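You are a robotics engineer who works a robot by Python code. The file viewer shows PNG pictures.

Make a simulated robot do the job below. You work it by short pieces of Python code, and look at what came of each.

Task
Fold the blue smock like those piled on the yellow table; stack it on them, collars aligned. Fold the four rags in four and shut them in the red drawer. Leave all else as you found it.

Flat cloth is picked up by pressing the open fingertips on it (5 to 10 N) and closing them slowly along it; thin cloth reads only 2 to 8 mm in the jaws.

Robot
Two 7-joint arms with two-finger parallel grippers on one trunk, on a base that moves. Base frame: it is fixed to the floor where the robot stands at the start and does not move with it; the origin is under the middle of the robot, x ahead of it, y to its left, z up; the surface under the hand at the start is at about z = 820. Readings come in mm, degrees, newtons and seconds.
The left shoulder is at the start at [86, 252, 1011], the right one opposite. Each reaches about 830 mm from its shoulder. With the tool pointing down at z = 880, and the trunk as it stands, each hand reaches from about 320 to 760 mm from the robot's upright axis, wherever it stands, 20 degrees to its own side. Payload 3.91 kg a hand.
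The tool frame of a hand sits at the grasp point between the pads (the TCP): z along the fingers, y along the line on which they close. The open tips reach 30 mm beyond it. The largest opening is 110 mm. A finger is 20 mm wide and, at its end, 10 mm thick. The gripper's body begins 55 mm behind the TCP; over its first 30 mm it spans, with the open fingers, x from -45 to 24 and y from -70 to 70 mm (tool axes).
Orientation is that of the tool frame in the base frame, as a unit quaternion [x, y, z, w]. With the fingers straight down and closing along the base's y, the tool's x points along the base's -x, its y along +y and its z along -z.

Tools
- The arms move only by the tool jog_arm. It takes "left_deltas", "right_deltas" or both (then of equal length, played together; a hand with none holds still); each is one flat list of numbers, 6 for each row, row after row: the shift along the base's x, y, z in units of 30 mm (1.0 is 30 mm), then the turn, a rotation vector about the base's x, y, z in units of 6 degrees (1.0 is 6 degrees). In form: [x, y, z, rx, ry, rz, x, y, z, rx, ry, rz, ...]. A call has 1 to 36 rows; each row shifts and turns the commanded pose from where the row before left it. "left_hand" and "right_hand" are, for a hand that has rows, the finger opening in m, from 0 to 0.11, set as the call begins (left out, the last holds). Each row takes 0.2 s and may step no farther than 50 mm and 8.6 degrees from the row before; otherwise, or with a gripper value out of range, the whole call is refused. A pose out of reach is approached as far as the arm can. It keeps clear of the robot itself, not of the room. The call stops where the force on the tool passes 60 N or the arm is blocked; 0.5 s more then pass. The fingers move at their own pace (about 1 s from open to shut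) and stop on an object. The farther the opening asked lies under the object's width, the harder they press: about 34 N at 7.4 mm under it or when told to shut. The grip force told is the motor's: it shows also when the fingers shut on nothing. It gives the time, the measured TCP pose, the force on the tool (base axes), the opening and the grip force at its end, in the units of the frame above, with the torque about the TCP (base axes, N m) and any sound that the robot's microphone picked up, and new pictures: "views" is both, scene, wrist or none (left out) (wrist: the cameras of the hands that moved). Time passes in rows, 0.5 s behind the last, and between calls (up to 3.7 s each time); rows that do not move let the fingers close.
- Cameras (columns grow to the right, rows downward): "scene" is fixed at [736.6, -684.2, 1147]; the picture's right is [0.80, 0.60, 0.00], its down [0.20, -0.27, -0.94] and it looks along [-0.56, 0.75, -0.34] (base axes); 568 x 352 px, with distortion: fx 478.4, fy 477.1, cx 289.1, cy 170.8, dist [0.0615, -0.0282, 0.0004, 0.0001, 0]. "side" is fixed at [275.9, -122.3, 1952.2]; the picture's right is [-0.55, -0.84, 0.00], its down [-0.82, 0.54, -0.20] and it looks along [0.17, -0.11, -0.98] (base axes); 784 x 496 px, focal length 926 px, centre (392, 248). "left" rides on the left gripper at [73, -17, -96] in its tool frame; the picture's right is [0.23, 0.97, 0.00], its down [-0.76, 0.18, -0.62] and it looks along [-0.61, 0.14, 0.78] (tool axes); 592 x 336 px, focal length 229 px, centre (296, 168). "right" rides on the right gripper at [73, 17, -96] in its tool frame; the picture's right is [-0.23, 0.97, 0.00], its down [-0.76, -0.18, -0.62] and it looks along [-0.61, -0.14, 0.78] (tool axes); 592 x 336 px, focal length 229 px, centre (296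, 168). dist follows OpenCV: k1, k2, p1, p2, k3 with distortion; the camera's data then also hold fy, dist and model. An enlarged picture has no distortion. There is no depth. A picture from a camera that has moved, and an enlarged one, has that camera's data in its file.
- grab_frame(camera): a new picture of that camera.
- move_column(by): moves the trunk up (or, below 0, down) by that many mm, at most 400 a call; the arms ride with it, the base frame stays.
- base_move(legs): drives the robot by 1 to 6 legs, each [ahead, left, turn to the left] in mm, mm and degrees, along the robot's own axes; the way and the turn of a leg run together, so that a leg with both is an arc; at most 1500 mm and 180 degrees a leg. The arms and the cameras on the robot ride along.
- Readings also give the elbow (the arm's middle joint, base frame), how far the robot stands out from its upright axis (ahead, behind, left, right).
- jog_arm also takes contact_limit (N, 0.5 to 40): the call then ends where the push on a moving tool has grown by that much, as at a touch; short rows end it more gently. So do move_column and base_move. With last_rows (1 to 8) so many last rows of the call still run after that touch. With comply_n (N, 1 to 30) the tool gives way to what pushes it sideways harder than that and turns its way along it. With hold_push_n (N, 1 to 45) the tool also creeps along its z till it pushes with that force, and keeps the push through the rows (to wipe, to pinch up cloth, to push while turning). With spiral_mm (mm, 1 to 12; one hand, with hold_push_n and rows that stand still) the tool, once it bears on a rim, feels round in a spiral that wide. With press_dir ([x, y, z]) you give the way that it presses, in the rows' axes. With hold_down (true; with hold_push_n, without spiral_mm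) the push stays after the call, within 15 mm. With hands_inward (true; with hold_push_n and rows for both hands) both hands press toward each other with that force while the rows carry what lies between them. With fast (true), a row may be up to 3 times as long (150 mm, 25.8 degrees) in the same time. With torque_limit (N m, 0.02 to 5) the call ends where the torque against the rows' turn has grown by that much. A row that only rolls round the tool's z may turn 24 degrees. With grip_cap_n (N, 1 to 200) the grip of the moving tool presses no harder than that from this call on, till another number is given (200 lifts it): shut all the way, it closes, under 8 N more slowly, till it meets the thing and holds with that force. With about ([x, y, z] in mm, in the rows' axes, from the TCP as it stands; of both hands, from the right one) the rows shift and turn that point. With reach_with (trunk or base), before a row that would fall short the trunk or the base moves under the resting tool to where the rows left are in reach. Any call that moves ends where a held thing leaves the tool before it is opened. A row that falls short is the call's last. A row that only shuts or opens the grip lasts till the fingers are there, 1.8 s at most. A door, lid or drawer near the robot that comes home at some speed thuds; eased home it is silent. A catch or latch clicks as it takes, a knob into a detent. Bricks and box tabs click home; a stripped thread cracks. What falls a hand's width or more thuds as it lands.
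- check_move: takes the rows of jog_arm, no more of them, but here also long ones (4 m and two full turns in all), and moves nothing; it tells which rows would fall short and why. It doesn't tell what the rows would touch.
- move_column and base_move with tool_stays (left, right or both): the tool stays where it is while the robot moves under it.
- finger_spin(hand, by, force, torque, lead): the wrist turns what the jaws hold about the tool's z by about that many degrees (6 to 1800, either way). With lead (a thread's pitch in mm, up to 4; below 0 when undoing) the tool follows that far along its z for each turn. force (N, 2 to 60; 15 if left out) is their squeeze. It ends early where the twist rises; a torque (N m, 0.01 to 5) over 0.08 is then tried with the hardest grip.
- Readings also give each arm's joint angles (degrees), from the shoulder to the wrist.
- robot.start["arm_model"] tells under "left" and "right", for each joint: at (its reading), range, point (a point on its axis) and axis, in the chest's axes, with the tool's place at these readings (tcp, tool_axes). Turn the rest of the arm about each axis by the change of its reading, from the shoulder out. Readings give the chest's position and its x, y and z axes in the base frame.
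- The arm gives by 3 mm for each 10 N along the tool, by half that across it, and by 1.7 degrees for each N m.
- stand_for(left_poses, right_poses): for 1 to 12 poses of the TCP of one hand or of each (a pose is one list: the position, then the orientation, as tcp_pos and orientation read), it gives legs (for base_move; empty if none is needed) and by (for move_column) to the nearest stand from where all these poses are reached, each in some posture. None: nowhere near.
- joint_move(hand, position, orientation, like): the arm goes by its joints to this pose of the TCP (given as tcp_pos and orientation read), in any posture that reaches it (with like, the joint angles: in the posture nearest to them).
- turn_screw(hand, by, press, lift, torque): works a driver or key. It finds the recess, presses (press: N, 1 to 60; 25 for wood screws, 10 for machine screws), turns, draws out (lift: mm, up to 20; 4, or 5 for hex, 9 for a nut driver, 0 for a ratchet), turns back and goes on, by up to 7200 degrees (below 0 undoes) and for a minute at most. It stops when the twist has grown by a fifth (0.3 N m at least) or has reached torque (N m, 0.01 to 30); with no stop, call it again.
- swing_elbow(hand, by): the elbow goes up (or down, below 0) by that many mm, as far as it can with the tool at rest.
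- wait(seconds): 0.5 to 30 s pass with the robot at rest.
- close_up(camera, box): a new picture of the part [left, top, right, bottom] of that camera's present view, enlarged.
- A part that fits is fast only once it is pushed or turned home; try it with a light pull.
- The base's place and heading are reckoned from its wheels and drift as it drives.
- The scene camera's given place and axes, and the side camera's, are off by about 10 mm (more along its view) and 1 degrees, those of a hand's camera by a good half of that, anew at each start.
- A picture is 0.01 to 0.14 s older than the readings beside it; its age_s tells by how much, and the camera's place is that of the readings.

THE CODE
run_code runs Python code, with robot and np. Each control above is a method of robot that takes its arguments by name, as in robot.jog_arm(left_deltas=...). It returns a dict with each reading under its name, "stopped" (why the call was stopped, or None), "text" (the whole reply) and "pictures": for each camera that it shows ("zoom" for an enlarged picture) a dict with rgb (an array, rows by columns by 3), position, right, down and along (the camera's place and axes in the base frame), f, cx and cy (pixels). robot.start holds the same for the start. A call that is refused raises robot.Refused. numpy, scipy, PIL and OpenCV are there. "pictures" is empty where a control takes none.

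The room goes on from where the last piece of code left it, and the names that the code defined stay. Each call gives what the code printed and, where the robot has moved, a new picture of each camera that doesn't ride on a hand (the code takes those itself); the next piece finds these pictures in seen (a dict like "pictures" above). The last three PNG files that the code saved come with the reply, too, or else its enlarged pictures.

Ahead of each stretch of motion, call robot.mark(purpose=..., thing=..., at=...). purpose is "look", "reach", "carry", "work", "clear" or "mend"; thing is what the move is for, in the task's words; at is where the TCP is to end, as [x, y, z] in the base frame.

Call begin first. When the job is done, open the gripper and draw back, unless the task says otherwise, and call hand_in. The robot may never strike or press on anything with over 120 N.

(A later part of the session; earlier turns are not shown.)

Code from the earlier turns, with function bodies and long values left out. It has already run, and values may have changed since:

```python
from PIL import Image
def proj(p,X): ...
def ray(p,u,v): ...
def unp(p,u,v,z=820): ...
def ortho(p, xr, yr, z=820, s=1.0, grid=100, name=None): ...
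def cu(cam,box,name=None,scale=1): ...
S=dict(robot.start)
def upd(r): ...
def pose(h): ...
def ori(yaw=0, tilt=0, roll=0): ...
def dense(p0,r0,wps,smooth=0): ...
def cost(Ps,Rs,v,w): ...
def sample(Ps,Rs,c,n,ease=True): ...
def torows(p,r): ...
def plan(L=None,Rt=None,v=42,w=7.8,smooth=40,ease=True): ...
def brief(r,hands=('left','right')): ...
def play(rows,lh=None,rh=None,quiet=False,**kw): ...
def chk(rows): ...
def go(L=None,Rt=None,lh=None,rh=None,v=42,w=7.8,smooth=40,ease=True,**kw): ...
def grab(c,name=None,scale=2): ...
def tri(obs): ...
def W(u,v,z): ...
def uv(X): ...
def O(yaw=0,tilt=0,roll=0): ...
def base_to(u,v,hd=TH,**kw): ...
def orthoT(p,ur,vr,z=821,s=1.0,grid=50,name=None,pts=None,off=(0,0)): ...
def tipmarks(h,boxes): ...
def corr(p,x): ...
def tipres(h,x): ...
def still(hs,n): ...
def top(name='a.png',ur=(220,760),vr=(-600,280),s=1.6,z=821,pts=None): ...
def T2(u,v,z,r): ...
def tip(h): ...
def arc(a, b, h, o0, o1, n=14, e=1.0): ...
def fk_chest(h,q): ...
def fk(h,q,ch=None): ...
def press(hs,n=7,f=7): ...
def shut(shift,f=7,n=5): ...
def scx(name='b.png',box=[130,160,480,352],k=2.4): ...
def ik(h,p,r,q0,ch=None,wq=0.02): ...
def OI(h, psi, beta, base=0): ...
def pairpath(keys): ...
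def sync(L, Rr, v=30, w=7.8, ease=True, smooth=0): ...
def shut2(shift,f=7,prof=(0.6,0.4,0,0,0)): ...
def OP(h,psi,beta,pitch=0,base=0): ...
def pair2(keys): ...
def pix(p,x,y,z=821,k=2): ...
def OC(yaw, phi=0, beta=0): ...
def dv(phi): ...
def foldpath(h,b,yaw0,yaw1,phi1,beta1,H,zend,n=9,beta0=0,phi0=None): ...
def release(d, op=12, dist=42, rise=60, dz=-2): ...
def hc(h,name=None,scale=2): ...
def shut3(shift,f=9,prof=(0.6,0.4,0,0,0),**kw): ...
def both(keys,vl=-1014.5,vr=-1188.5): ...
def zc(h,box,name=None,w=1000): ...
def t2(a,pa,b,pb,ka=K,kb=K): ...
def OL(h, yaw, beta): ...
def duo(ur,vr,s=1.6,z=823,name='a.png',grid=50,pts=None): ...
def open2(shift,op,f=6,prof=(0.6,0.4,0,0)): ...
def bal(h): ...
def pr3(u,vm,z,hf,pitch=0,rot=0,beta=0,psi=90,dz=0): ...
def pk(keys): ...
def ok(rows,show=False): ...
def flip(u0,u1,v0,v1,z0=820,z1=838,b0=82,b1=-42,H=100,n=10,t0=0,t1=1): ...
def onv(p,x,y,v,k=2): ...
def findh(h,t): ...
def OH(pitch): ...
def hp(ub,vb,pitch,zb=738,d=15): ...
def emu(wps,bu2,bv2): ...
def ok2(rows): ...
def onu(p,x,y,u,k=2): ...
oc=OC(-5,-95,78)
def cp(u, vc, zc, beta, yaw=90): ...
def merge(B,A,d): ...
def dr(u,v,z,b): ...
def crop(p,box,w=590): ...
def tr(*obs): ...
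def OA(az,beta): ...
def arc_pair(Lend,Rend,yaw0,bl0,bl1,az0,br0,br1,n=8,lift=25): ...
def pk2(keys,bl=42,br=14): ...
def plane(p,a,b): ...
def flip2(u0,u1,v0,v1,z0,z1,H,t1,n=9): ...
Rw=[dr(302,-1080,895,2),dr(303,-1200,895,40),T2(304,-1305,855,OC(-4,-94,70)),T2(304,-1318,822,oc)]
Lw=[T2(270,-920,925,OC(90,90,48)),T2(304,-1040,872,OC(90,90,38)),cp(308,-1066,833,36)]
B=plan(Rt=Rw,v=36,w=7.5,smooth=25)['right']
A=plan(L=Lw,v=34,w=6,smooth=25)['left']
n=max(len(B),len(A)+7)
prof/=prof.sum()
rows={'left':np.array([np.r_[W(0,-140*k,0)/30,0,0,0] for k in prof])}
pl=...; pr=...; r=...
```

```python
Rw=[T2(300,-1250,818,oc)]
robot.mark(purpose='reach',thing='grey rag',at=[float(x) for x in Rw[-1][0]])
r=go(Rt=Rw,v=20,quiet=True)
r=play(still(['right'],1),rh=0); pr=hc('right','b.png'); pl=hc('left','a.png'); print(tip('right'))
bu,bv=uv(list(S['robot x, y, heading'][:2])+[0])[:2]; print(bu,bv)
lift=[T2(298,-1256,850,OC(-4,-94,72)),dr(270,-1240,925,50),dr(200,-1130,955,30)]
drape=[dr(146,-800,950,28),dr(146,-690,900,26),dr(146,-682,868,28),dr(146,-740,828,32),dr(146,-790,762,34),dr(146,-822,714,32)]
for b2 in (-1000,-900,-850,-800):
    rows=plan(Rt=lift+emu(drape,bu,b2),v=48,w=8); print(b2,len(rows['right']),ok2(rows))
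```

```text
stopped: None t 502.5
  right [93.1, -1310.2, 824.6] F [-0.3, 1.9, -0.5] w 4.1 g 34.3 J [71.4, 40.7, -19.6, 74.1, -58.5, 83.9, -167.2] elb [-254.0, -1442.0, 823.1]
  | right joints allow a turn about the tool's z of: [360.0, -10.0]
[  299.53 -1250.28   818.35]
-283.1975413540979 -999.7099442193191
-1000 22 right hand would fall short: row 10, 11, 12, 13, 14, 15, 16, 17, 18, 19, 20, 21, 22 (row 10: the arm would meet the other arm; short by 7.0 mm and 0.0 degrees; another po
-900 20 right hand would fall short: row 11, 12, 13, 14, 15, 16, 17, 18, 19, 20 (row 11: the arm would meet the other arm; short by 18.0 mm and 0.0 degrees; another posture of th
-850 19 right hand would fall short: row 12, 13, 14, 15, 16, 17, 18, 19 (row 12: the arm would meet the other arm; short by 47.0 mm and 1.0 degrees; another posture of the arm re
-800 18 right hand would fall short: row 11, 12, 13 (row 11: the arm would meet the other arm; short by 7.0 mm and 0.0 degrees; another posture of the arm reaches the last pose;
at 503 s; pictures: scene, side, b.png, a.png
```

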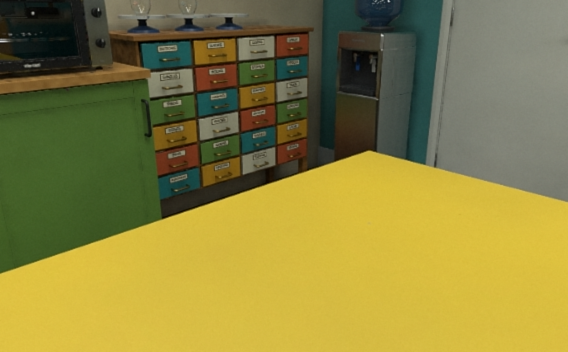

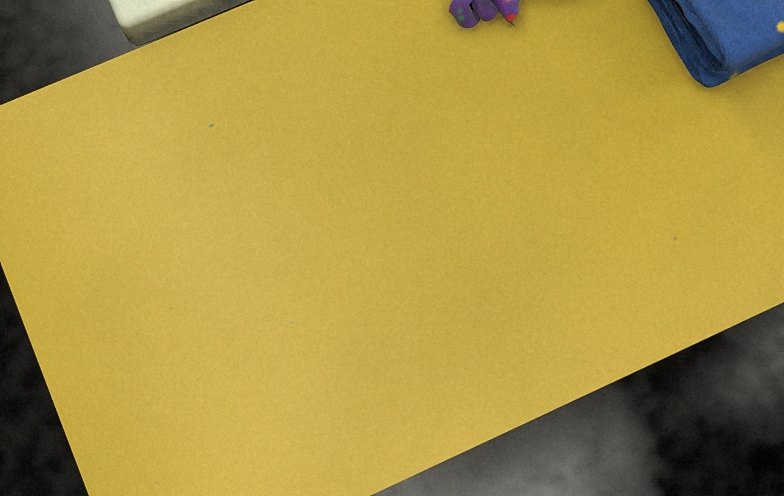

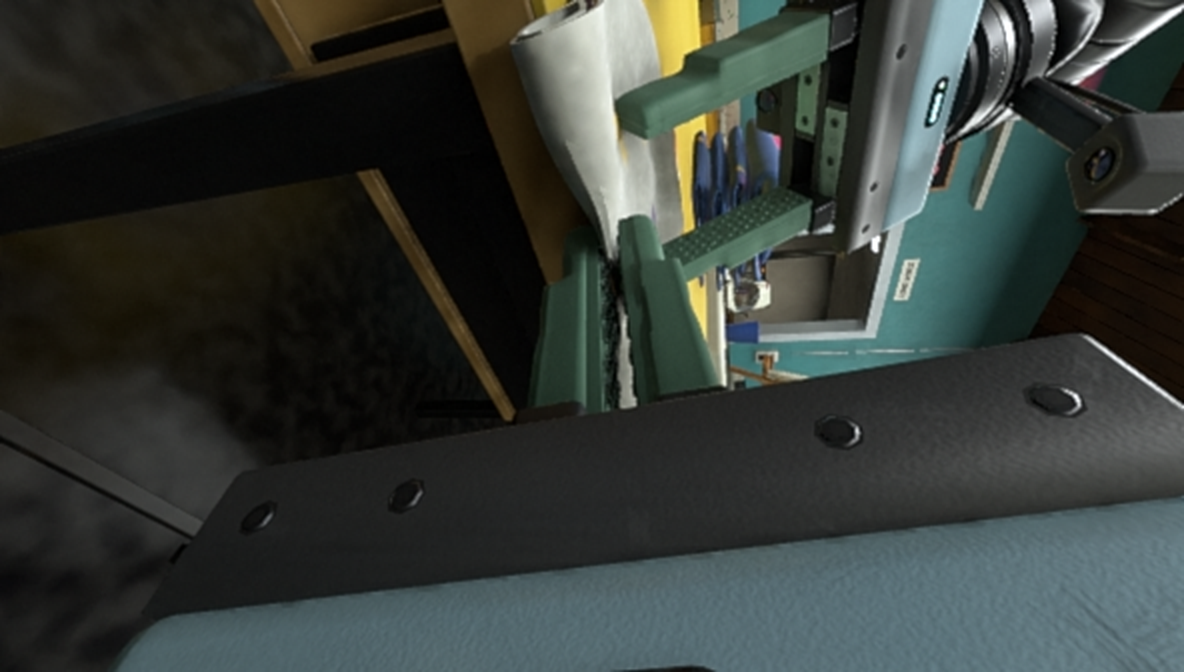

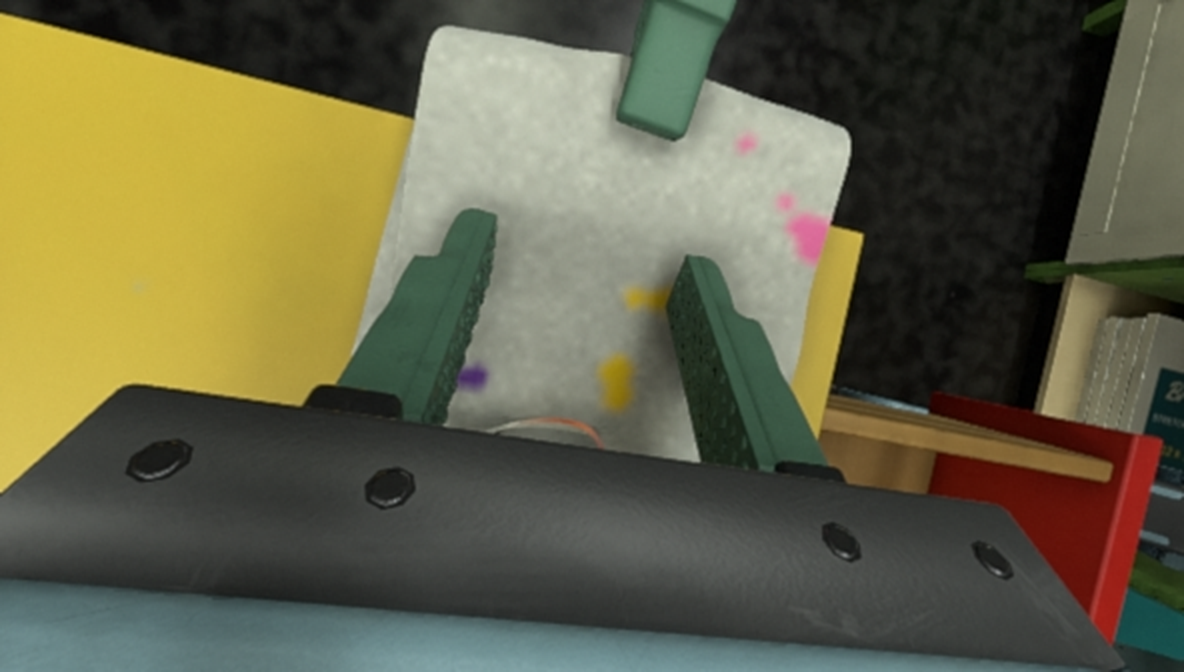

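```python
pL,rL=pose('left')
Lw=[(pL+[0,0,35],rL),T2(280,-1000,950,OC(70,100,36)),T2(270,-760,1000,OC(30,140,30)),T2(280,-560,1020,O(0,35))]
A=plan(L=Lw,v=48,w=8,smooth=25)['left']; print(len(A))
for b2 in (-1000,-900,-850,-800):
    B=plan(Rt=lift+emu(drape,bu,b2),v=48,w=8)['right']; rows=merge(A,B,5); print(b2,len(rows['right']),ok2(rows))
```

```text
19
-1000 27 right hand would fall short: row 21, 22 (row 21: the arm would meet the robot's body; short by 46.0 mm and 1.0 degrees; another posture of the arm reaches the last pose; 
-900 25 OK
-850 24 OK
-800 23 OK
at 503 s; pictures: scene, side
```

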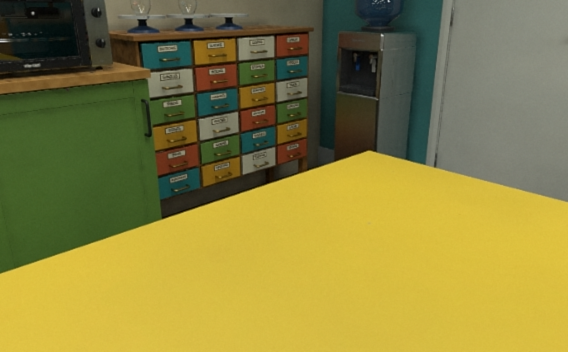

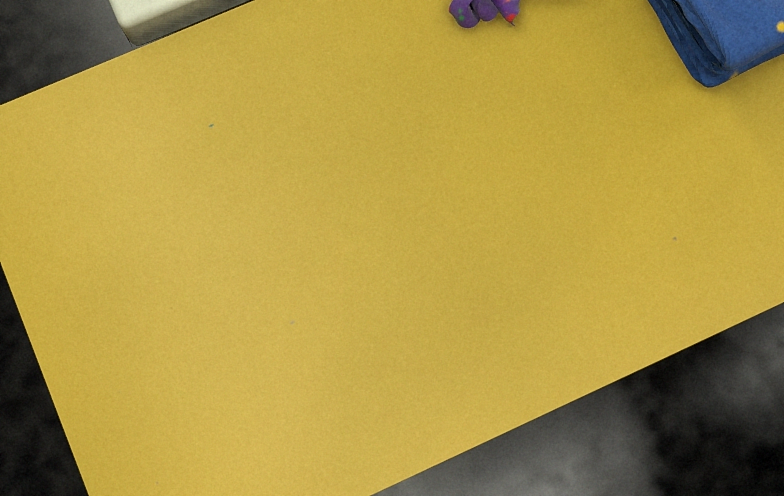

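```python
Rw=lift+[dr(146,-960,950,28),dr(146,-838,925,27)]
B=plan(Rt=Rw,v=38,w=7,smooth=30)['right']; rows=merge(A,B,4)
if ok(rows):
    robot.mark(purpose='carry',thing='grey rag',at=[float(x) for x in dr(146,-822,714,32)[0]])
    r=play(rows)
    base_to(-283,-850)
    bu,bv=uv(list(S['robot x, y, heading'][:2])+[0])[:2]
    pl=hc('left','a.png'); pr=hc('right','b.png'); print(tip('left'),tip('right'))
```

```text
stopped: None t 507.2
  left [172.2, -595.6, 1042.3] F [-0.1, -0.7, 0.2] w 53.9 g 0.1 J [136.1, 74.2, -70.8, 104.4, -97.5, 87.6, -150.9] elb [-153.9, -419.0, 1047.1]
  right [12.0, -863.7, 951.1] F [0.5, 0.7, -0.4] w 4.1 g 34.2 J [116.6, -2.6, -62.8, 93.5, -98.4, 90.5, -87.9] elb [-63.0, -1218.0, 979.8]
  | left joints allow a turn about the tool's z of: [20.0, -320.0] | right joints allow a turn about the tool's z of: [270.0, -80.0]
stopped: None t 509.7
  left [194.9, -445.3, 1042.7] F [0.0, -0.6, 0.1] w 53.9 g 0.1 J [136.2, 74.2, -70.8, 104.4, -97.4, 87.6, -150.9] elb [-131.0, -268.1, 1047.0]
  right [35.7, -713.8, 951.0] F [0.5, 0.6, -0.3] w 4.1 g 34.6 J [116.5, -2.6, -62.8, 93.6, -98.3, 90.5, -87.9] elb [-39.0, -1067.8, 980.0]
[-415.5, -796.3, -9.1] [-285.82 -851.49    0.  ] [570.0, 320.0, 630.0, 320.0]
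[ 279.58 -409.24 1018.28] [ 146.79 -685.63  924.36]
at 511 s; pictures: scene, side, a.png, b.png
```

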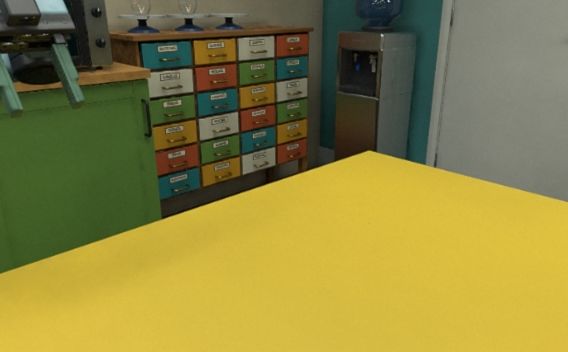

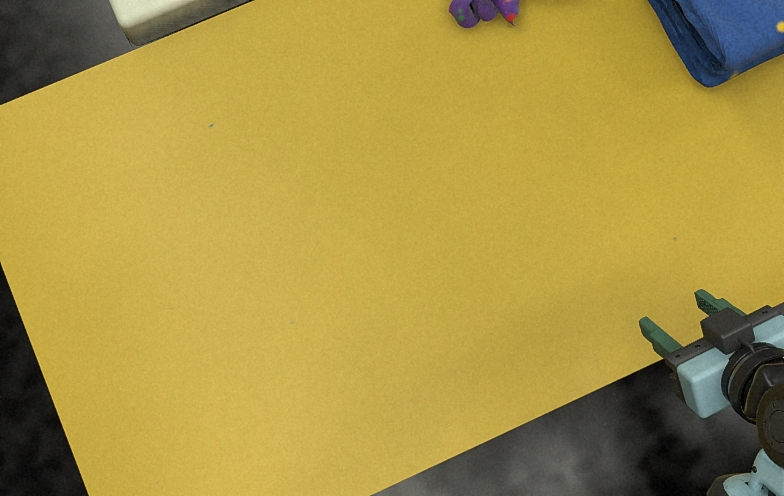

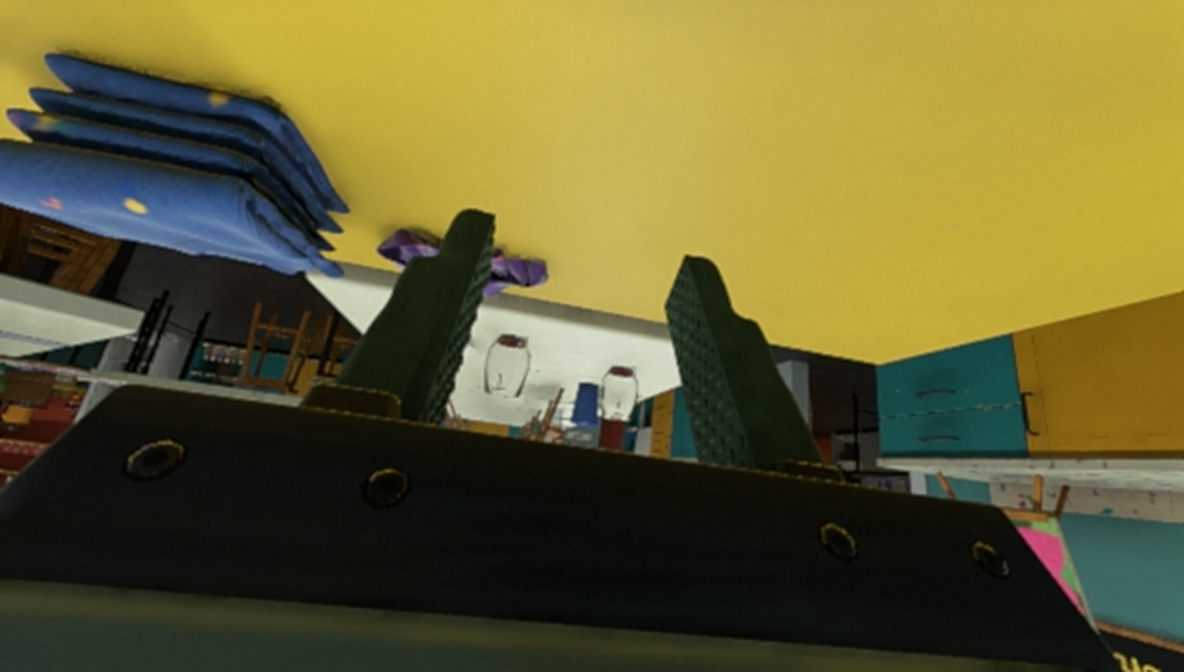

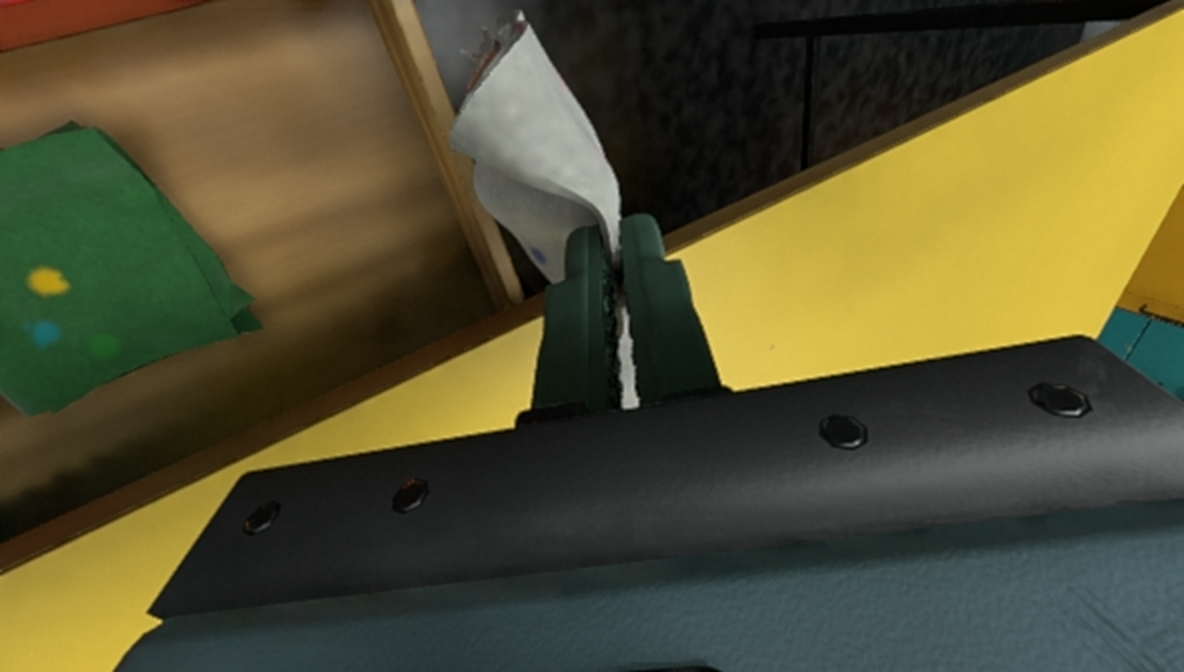

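```python
print('wall inner',pix(pr,385,0,781),pix(pr,512,300,781),'outer',pix(pr,412,0,781),pix(pr,522,295,781))
print('table edge',pix(pr,680,262,820),pix(pr,300,445,820),pix(pr,1180,10,820))
print('green',pix(pr,262,328,703),pix(pr,72,122,703),pix(pr,100,128,705))
print('packet',pix(pr,522,13,825),pix(pr,452,148,925),pix(pr,560,283,830),pix(pr,480,200,830))
za=zc('right',[200,0,340,150],'a.png',w=900)
```

```text
wall inner [  69.31 -701.01] [ 229.03 -701.13] outer [  71.88 -690.1 ] [ 228.89 -693.95]
table edge [ 234.35 -598.75] [ 229.41 -834.55] [234.83 -43.67]
green [ 210.47 -852.78] [  76.74 -856.33] [  82.28 -847.63]
packet [  87.1  -658.05] [ 103.99 -718.66] [ 204.2  -680.13] [ 147.4  -703.09]
at 511 s; pictures: a.png
```

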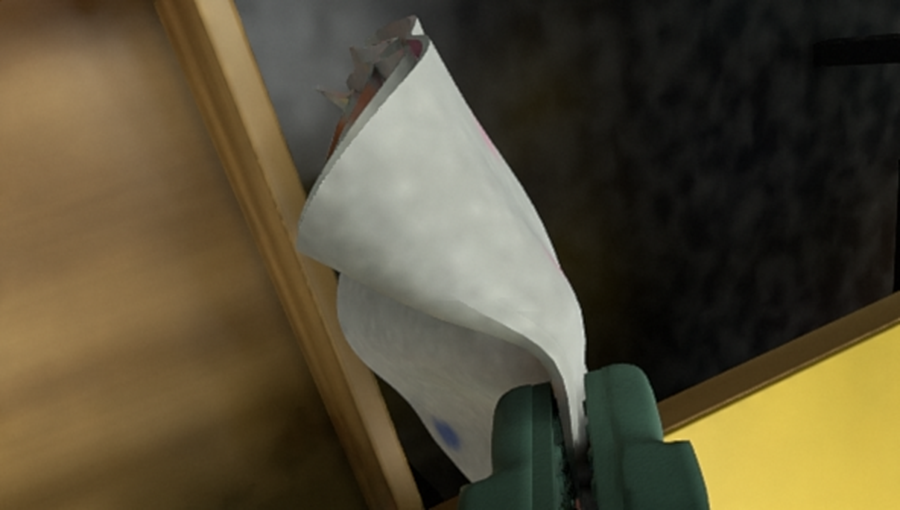

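```python
Rw=[dr(148,-662,885,26),dr(148,-668,862,27),dr(149,-730,828,30),dr(150,-782,770,30),dr(150,-812,738,30)]
rows=plan(Rt=Rw,v=20,w=6,smooth=20)
if ok(rows):
    r=play(rows); pr=hc('right','a.png'); print(tip('right'))
```

```text
stopped: None t 515.1
  right [18.9, -839.0, 765.0] F [0.8, 1.0, -0.3] w 4.1 g 33.8 J [94.8, 24.3, -71.5, 112.8, -109.1, 75.0, -99.2] elb [-114.9, -1210.1, 865.0]
  | right joints allow a turn about the tool's z of: [300.0, -70.0]
[ 149.9  -810.82  738.96]
at 515 s; pictures: scene, side, a.png
```

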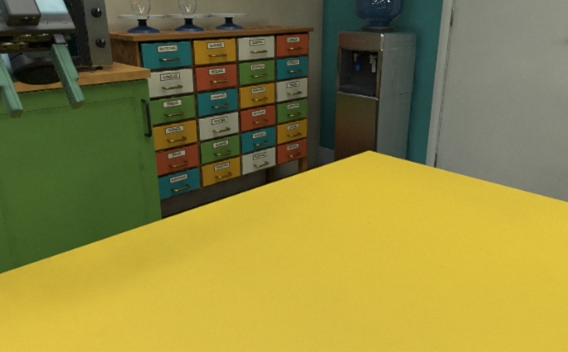

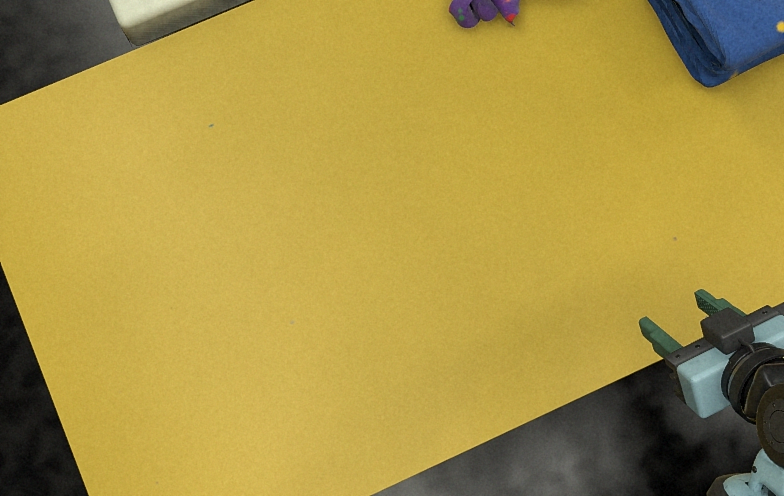

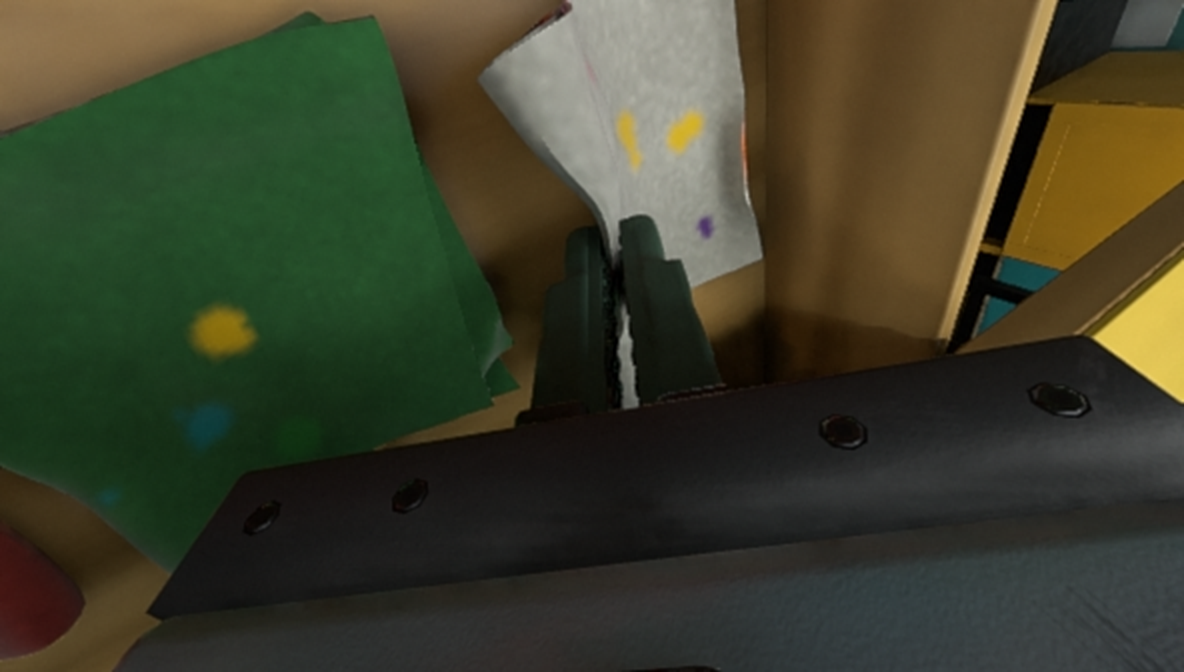

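```python
r=go(Rt=[dr(150,-818,715,33)],v=10,quiet=True)
robot.mark(purpose='clear',thing='grey rag',at=[float(x) for x in dr(150,-870,800,25)[0]])
r=play({'right':np.array([[0,0,2/30,0,0,0],[0,0,1/30,0,0,0]])},rh=28,quiet=True)
Rw=[dr(150,-838,728,33),dr(148,-858,775,28),dr(140,-850,860,20)]
rows=plan(Rt=Rw,v=22,w=6,smooth=15)
if ok(rows):
    r=play(rows); pr=hc('right','a.png'); print(tip('right'))
    orthoT(pr,(20,260),(-1180,-680),z=705,s=2,name='b.png')
```

```text
stopped: None t 519.2
  right [3.4, -872.3, 887.3] F [0.9, 0.8, 0.1] w 28.1 g 0.1 J [110.7, 23.6, -65.1, 116.7, -93.4, 92.7, -90.5] elb [-82.8, -1212.0, 949.1]
  | right joints allow a turn about the tool's z of: [260.0, -80.0]
[ 139.83 -850.77  859.11]
at 519 s; pictures: scene, side, a.png, b.png
```

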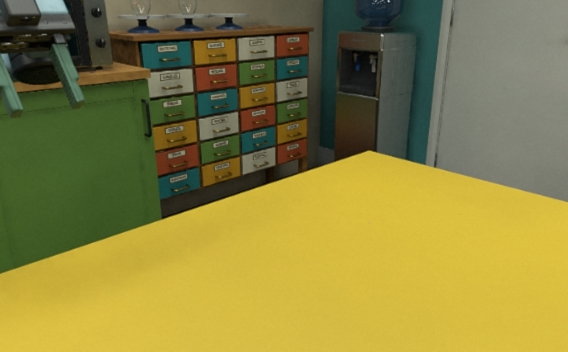

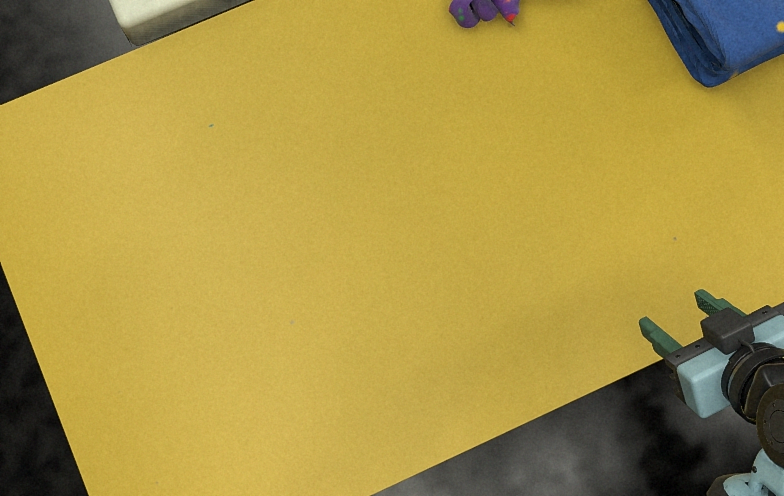

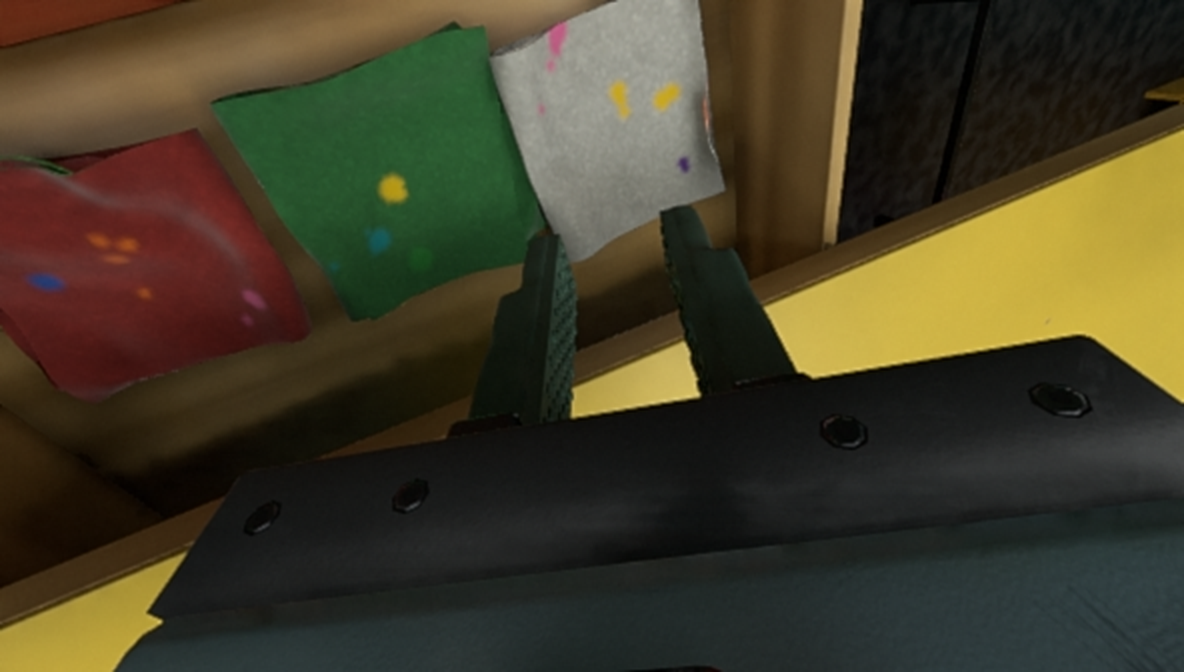

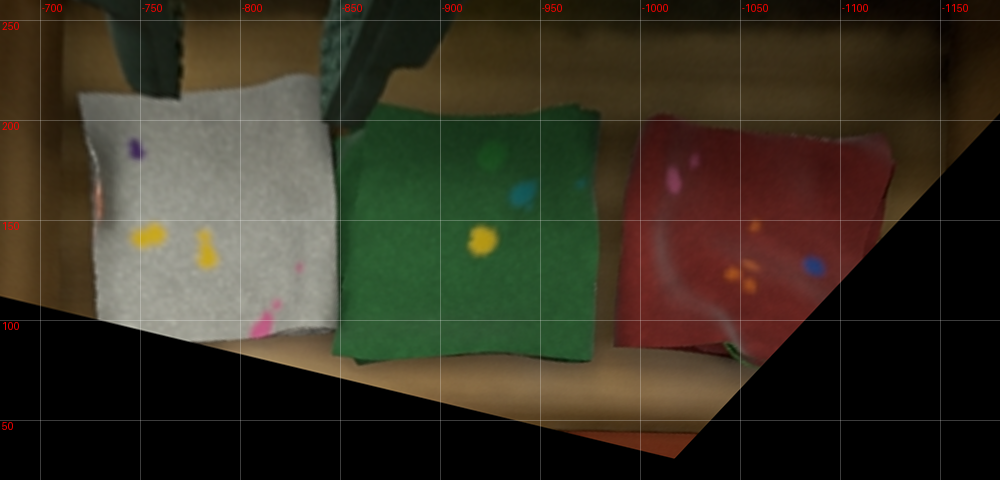

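```python
pl=hc('left'); zb=zc('left',[180,100,290,160],'a.png')
z=robot.close_up(camera='side',box=[420,0,560,50])['pictures']['zoom']; im=Image.fromarray(z['rgb']); im.resize((1100,int(im.height*1100/im.width)),Image.LANCZOS).save('b.png')
top('c.png',ur=(450,860),vr=(-860,-250),s=1.8,z=830)
print(uv(pl['position']))
```

```text
[ 156.74 -421.86 1076.3 ]
at 519 s; pictures: a.png, b.png, c.png
```

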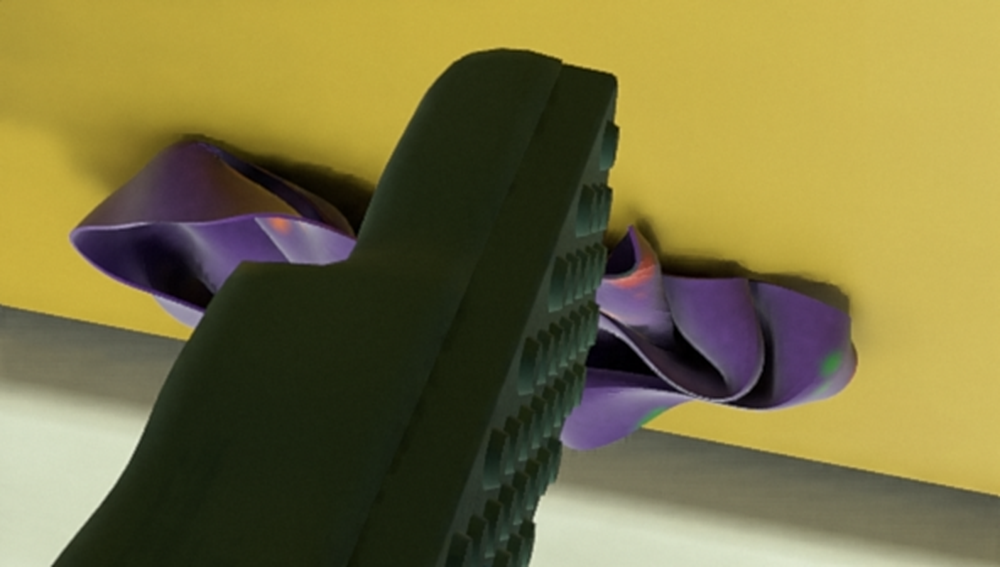

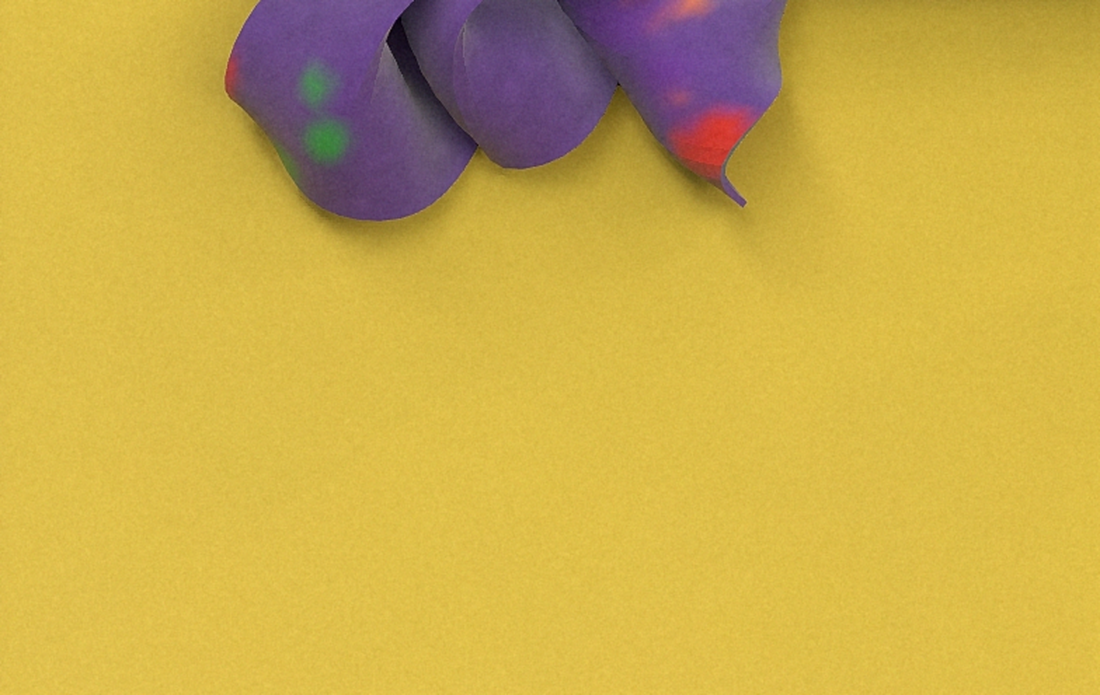

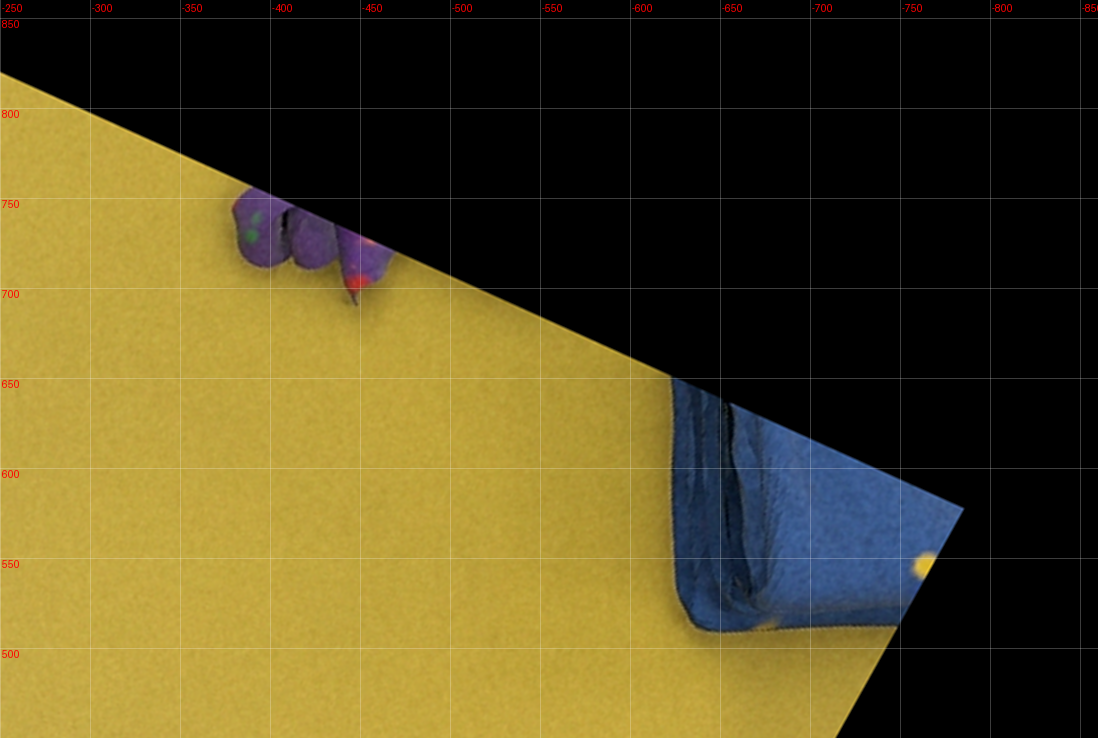

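```python
def OF(tilt,az=0): return OC(180+az,180+az,tilt)   # fingers forward (azimuth az) and down, camera on top
print(uv(OF(55).apply([0,0,1])),uv(OF(55).apply([1,0,0])))
for b2 in [(-55,-430),(-80,-470),(-100,-480),(-120,-480)]:
    Lw=[T2(520,-200,1000,OC(90,180,45)),T2(600,-447,900,OF(52,-8)),T2(712,-447,832,OF(58,-8))]
    e=emu(Lw[1:],*b2); mid=[((pose('left')[0]+e[0][0])/2+[0,0,20],OC(90,180,45))]
    A=plan(L=mid+e,v=48,w=8)['left']; B=plan(Rt=[T2(110,-1120,960,O(0,15))],v=48,w=8)['right']
    print(b2,len(A),ok2(merge(A,B,0)))
```

```text
[ 0.82 -0.   -0.57] [ 0.57 -0.    0.82]
(-55, -430) 26 OK
(-80, -470) 26 OK
(-100, -480) 26 OK
(-120, -480) 26 OK
at 519 s; pictures: scene, side
```

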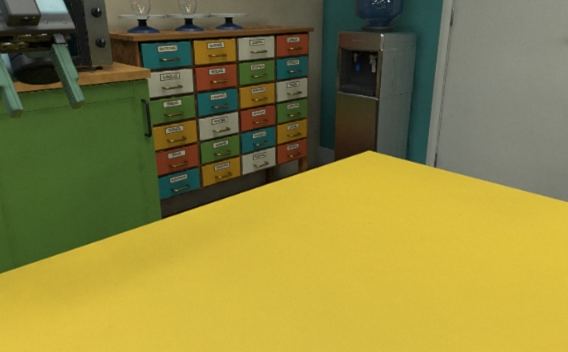

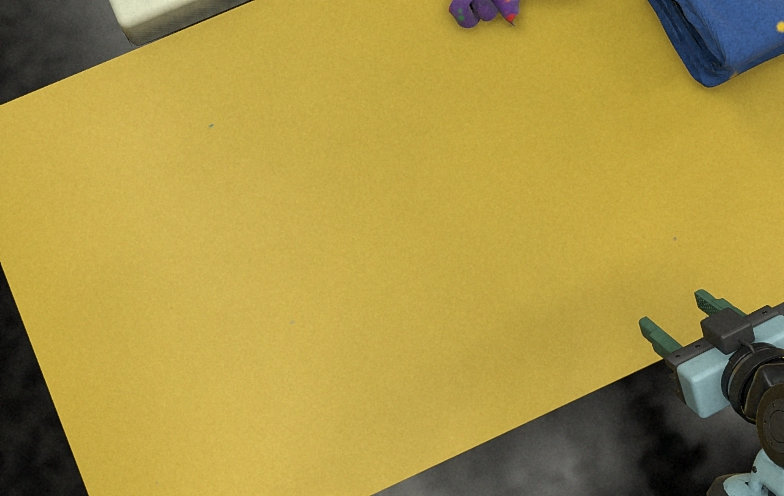

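```python
for b2 in [(-150,-560),(-170,-620),(-200,-650),(-150,-650),(-170,-700)]:
    Lw=[T2(600,-447,900,OF(52,-8)),T2(725,-447,832,OF(58,-8))]
    e=emu(Lw,*b2); mid=[((pose('left')[0]+e[0][0])/2+[0,0,20],OC(90,180,45))]
    A=plan(L=mid+e,v=48,w=8)['left']; B=plan(Rt=[T2(110,-1120,960,O(0,15))],v=48,w=8)['right']
    print(b2,len(A),ok2(merge(A,B,0)))
```

```text
(-150, -560) 26 OK
(-170, -620) 26 OK
(-200, -650) 26 left hand would fall short: row 26 (row 26: the arm is stretched; short by 20.0 mm and 1.0 degrees; the last pose is in reach with the trunk moved by -100.0 mm; with reac
(-150, -650) 26 OK
(-170, -700) 26 OK
at 519 s; pictures: scene, side
```

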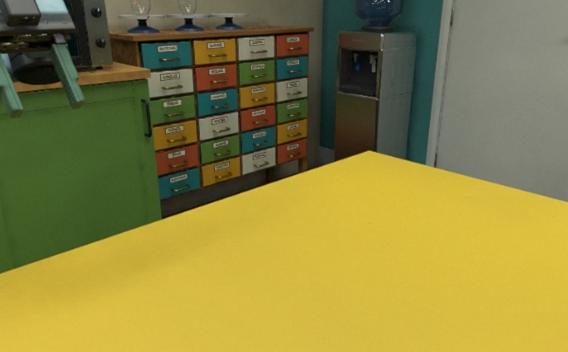

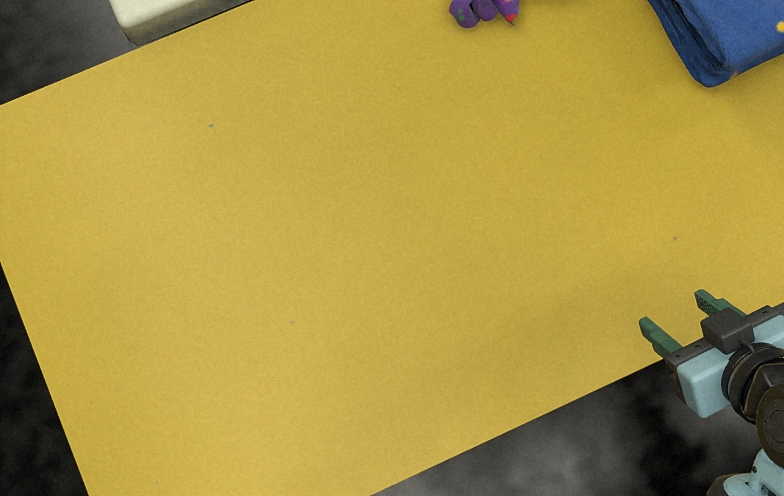

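```python
pre=T2(625,-442,885,OF(54,-4))
robot.mark(purpose='reach',thing='purple rag',at=[float(x) for x in pre[0]])
base_to(-158,-700); bu,bv=uv(list(S['robot x, y, heading'][:2])+[0])[:2]
Lw=[T2(510,-340,975,OC(90,180,44)),pre]
rows=plan(L=Lw,v=40,w=8,smooth=30); print(len(rows['left']))
if ok(rows):
    r=play(rows,lh=36); pl=hc('left','a.png'); print(tip('left'),tip('right'))
    top('c.png',ur=(450,860),vr=(-700,-250),s=1.8,z=830)
```

```text
stopped: None t 521.4
  left [346.2, -315.3, 1042.5] F [0.1, -0.5, 0.1] w 53.9 g 0.1 J [136.2, 74.2, -70.8, 104.4, -97.5, 87.6, -150.9] elb [20.1, -139.0, 1047.0]
  right [153.8, -743.0, 887.6] F [0.6, 0.4, 0.1] w 28.1 g 0.1 J [110.7, 23.6, -65.1, 116.7, -93.4, 92.7, -90.5] elb [67.0, -1083.1, 949.0]
[-267.3, -663.4, -9.1] [-160.23 -697.05    0.  ] [570.0, 320.0, 630.0, 430.0]
24
stopped: None t 526.8
  left [524.6, -528.3, 902.8] F [0.0, -0.4, 0.1] w 35.9 g 0.0 J [107.3, 37.9, -61.6, 82.6, -138.6, 60.9, 39.8] elb [154.0, -290.0, 944.9]
  | left joints allow a turn about the tool's z of: [250.0, -160.0]
[ 624.93 -441.41  885.07] [ 268.26 -699.52  859.41]
at 527 s; pictures: scene, side, a.png, c.png
```

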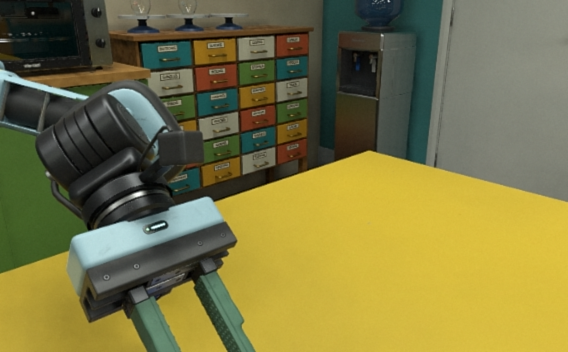

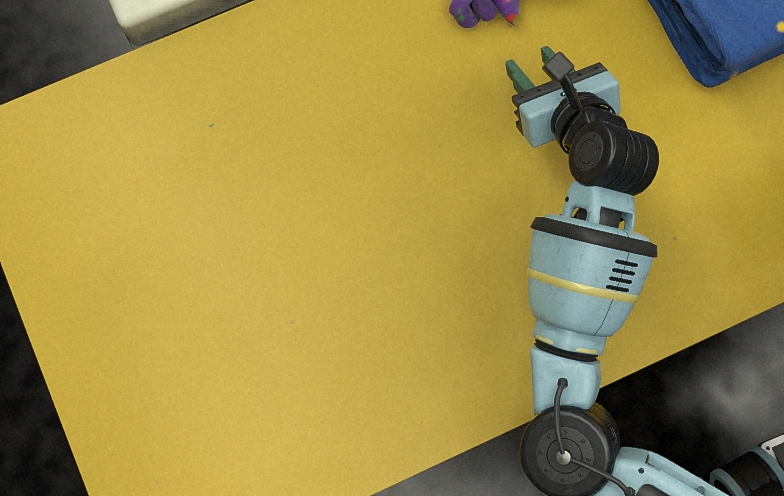

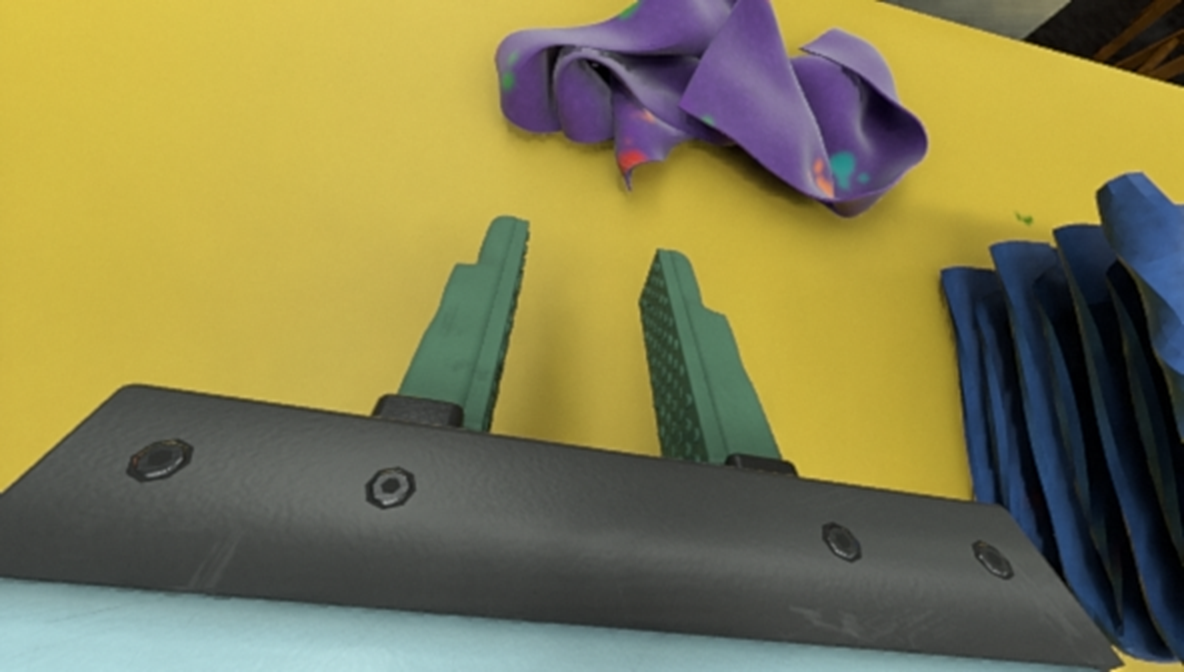

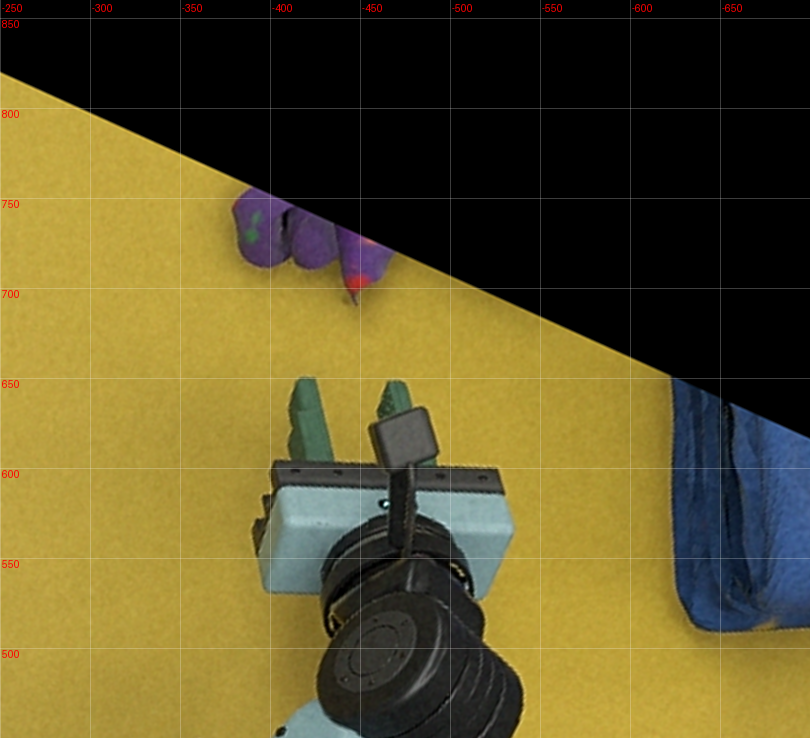

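```python
zprev=zb
za=zc('left',[235,0,475,125],'a.png',w=1300); zb=zc('left',[280,20,390,105],'b.png',w=1100)
print(uv(pl['position']))
```

```text
[ 570.02 -422.62 1009.5 ]
at 527 s; pictures: a.png, b.png
```

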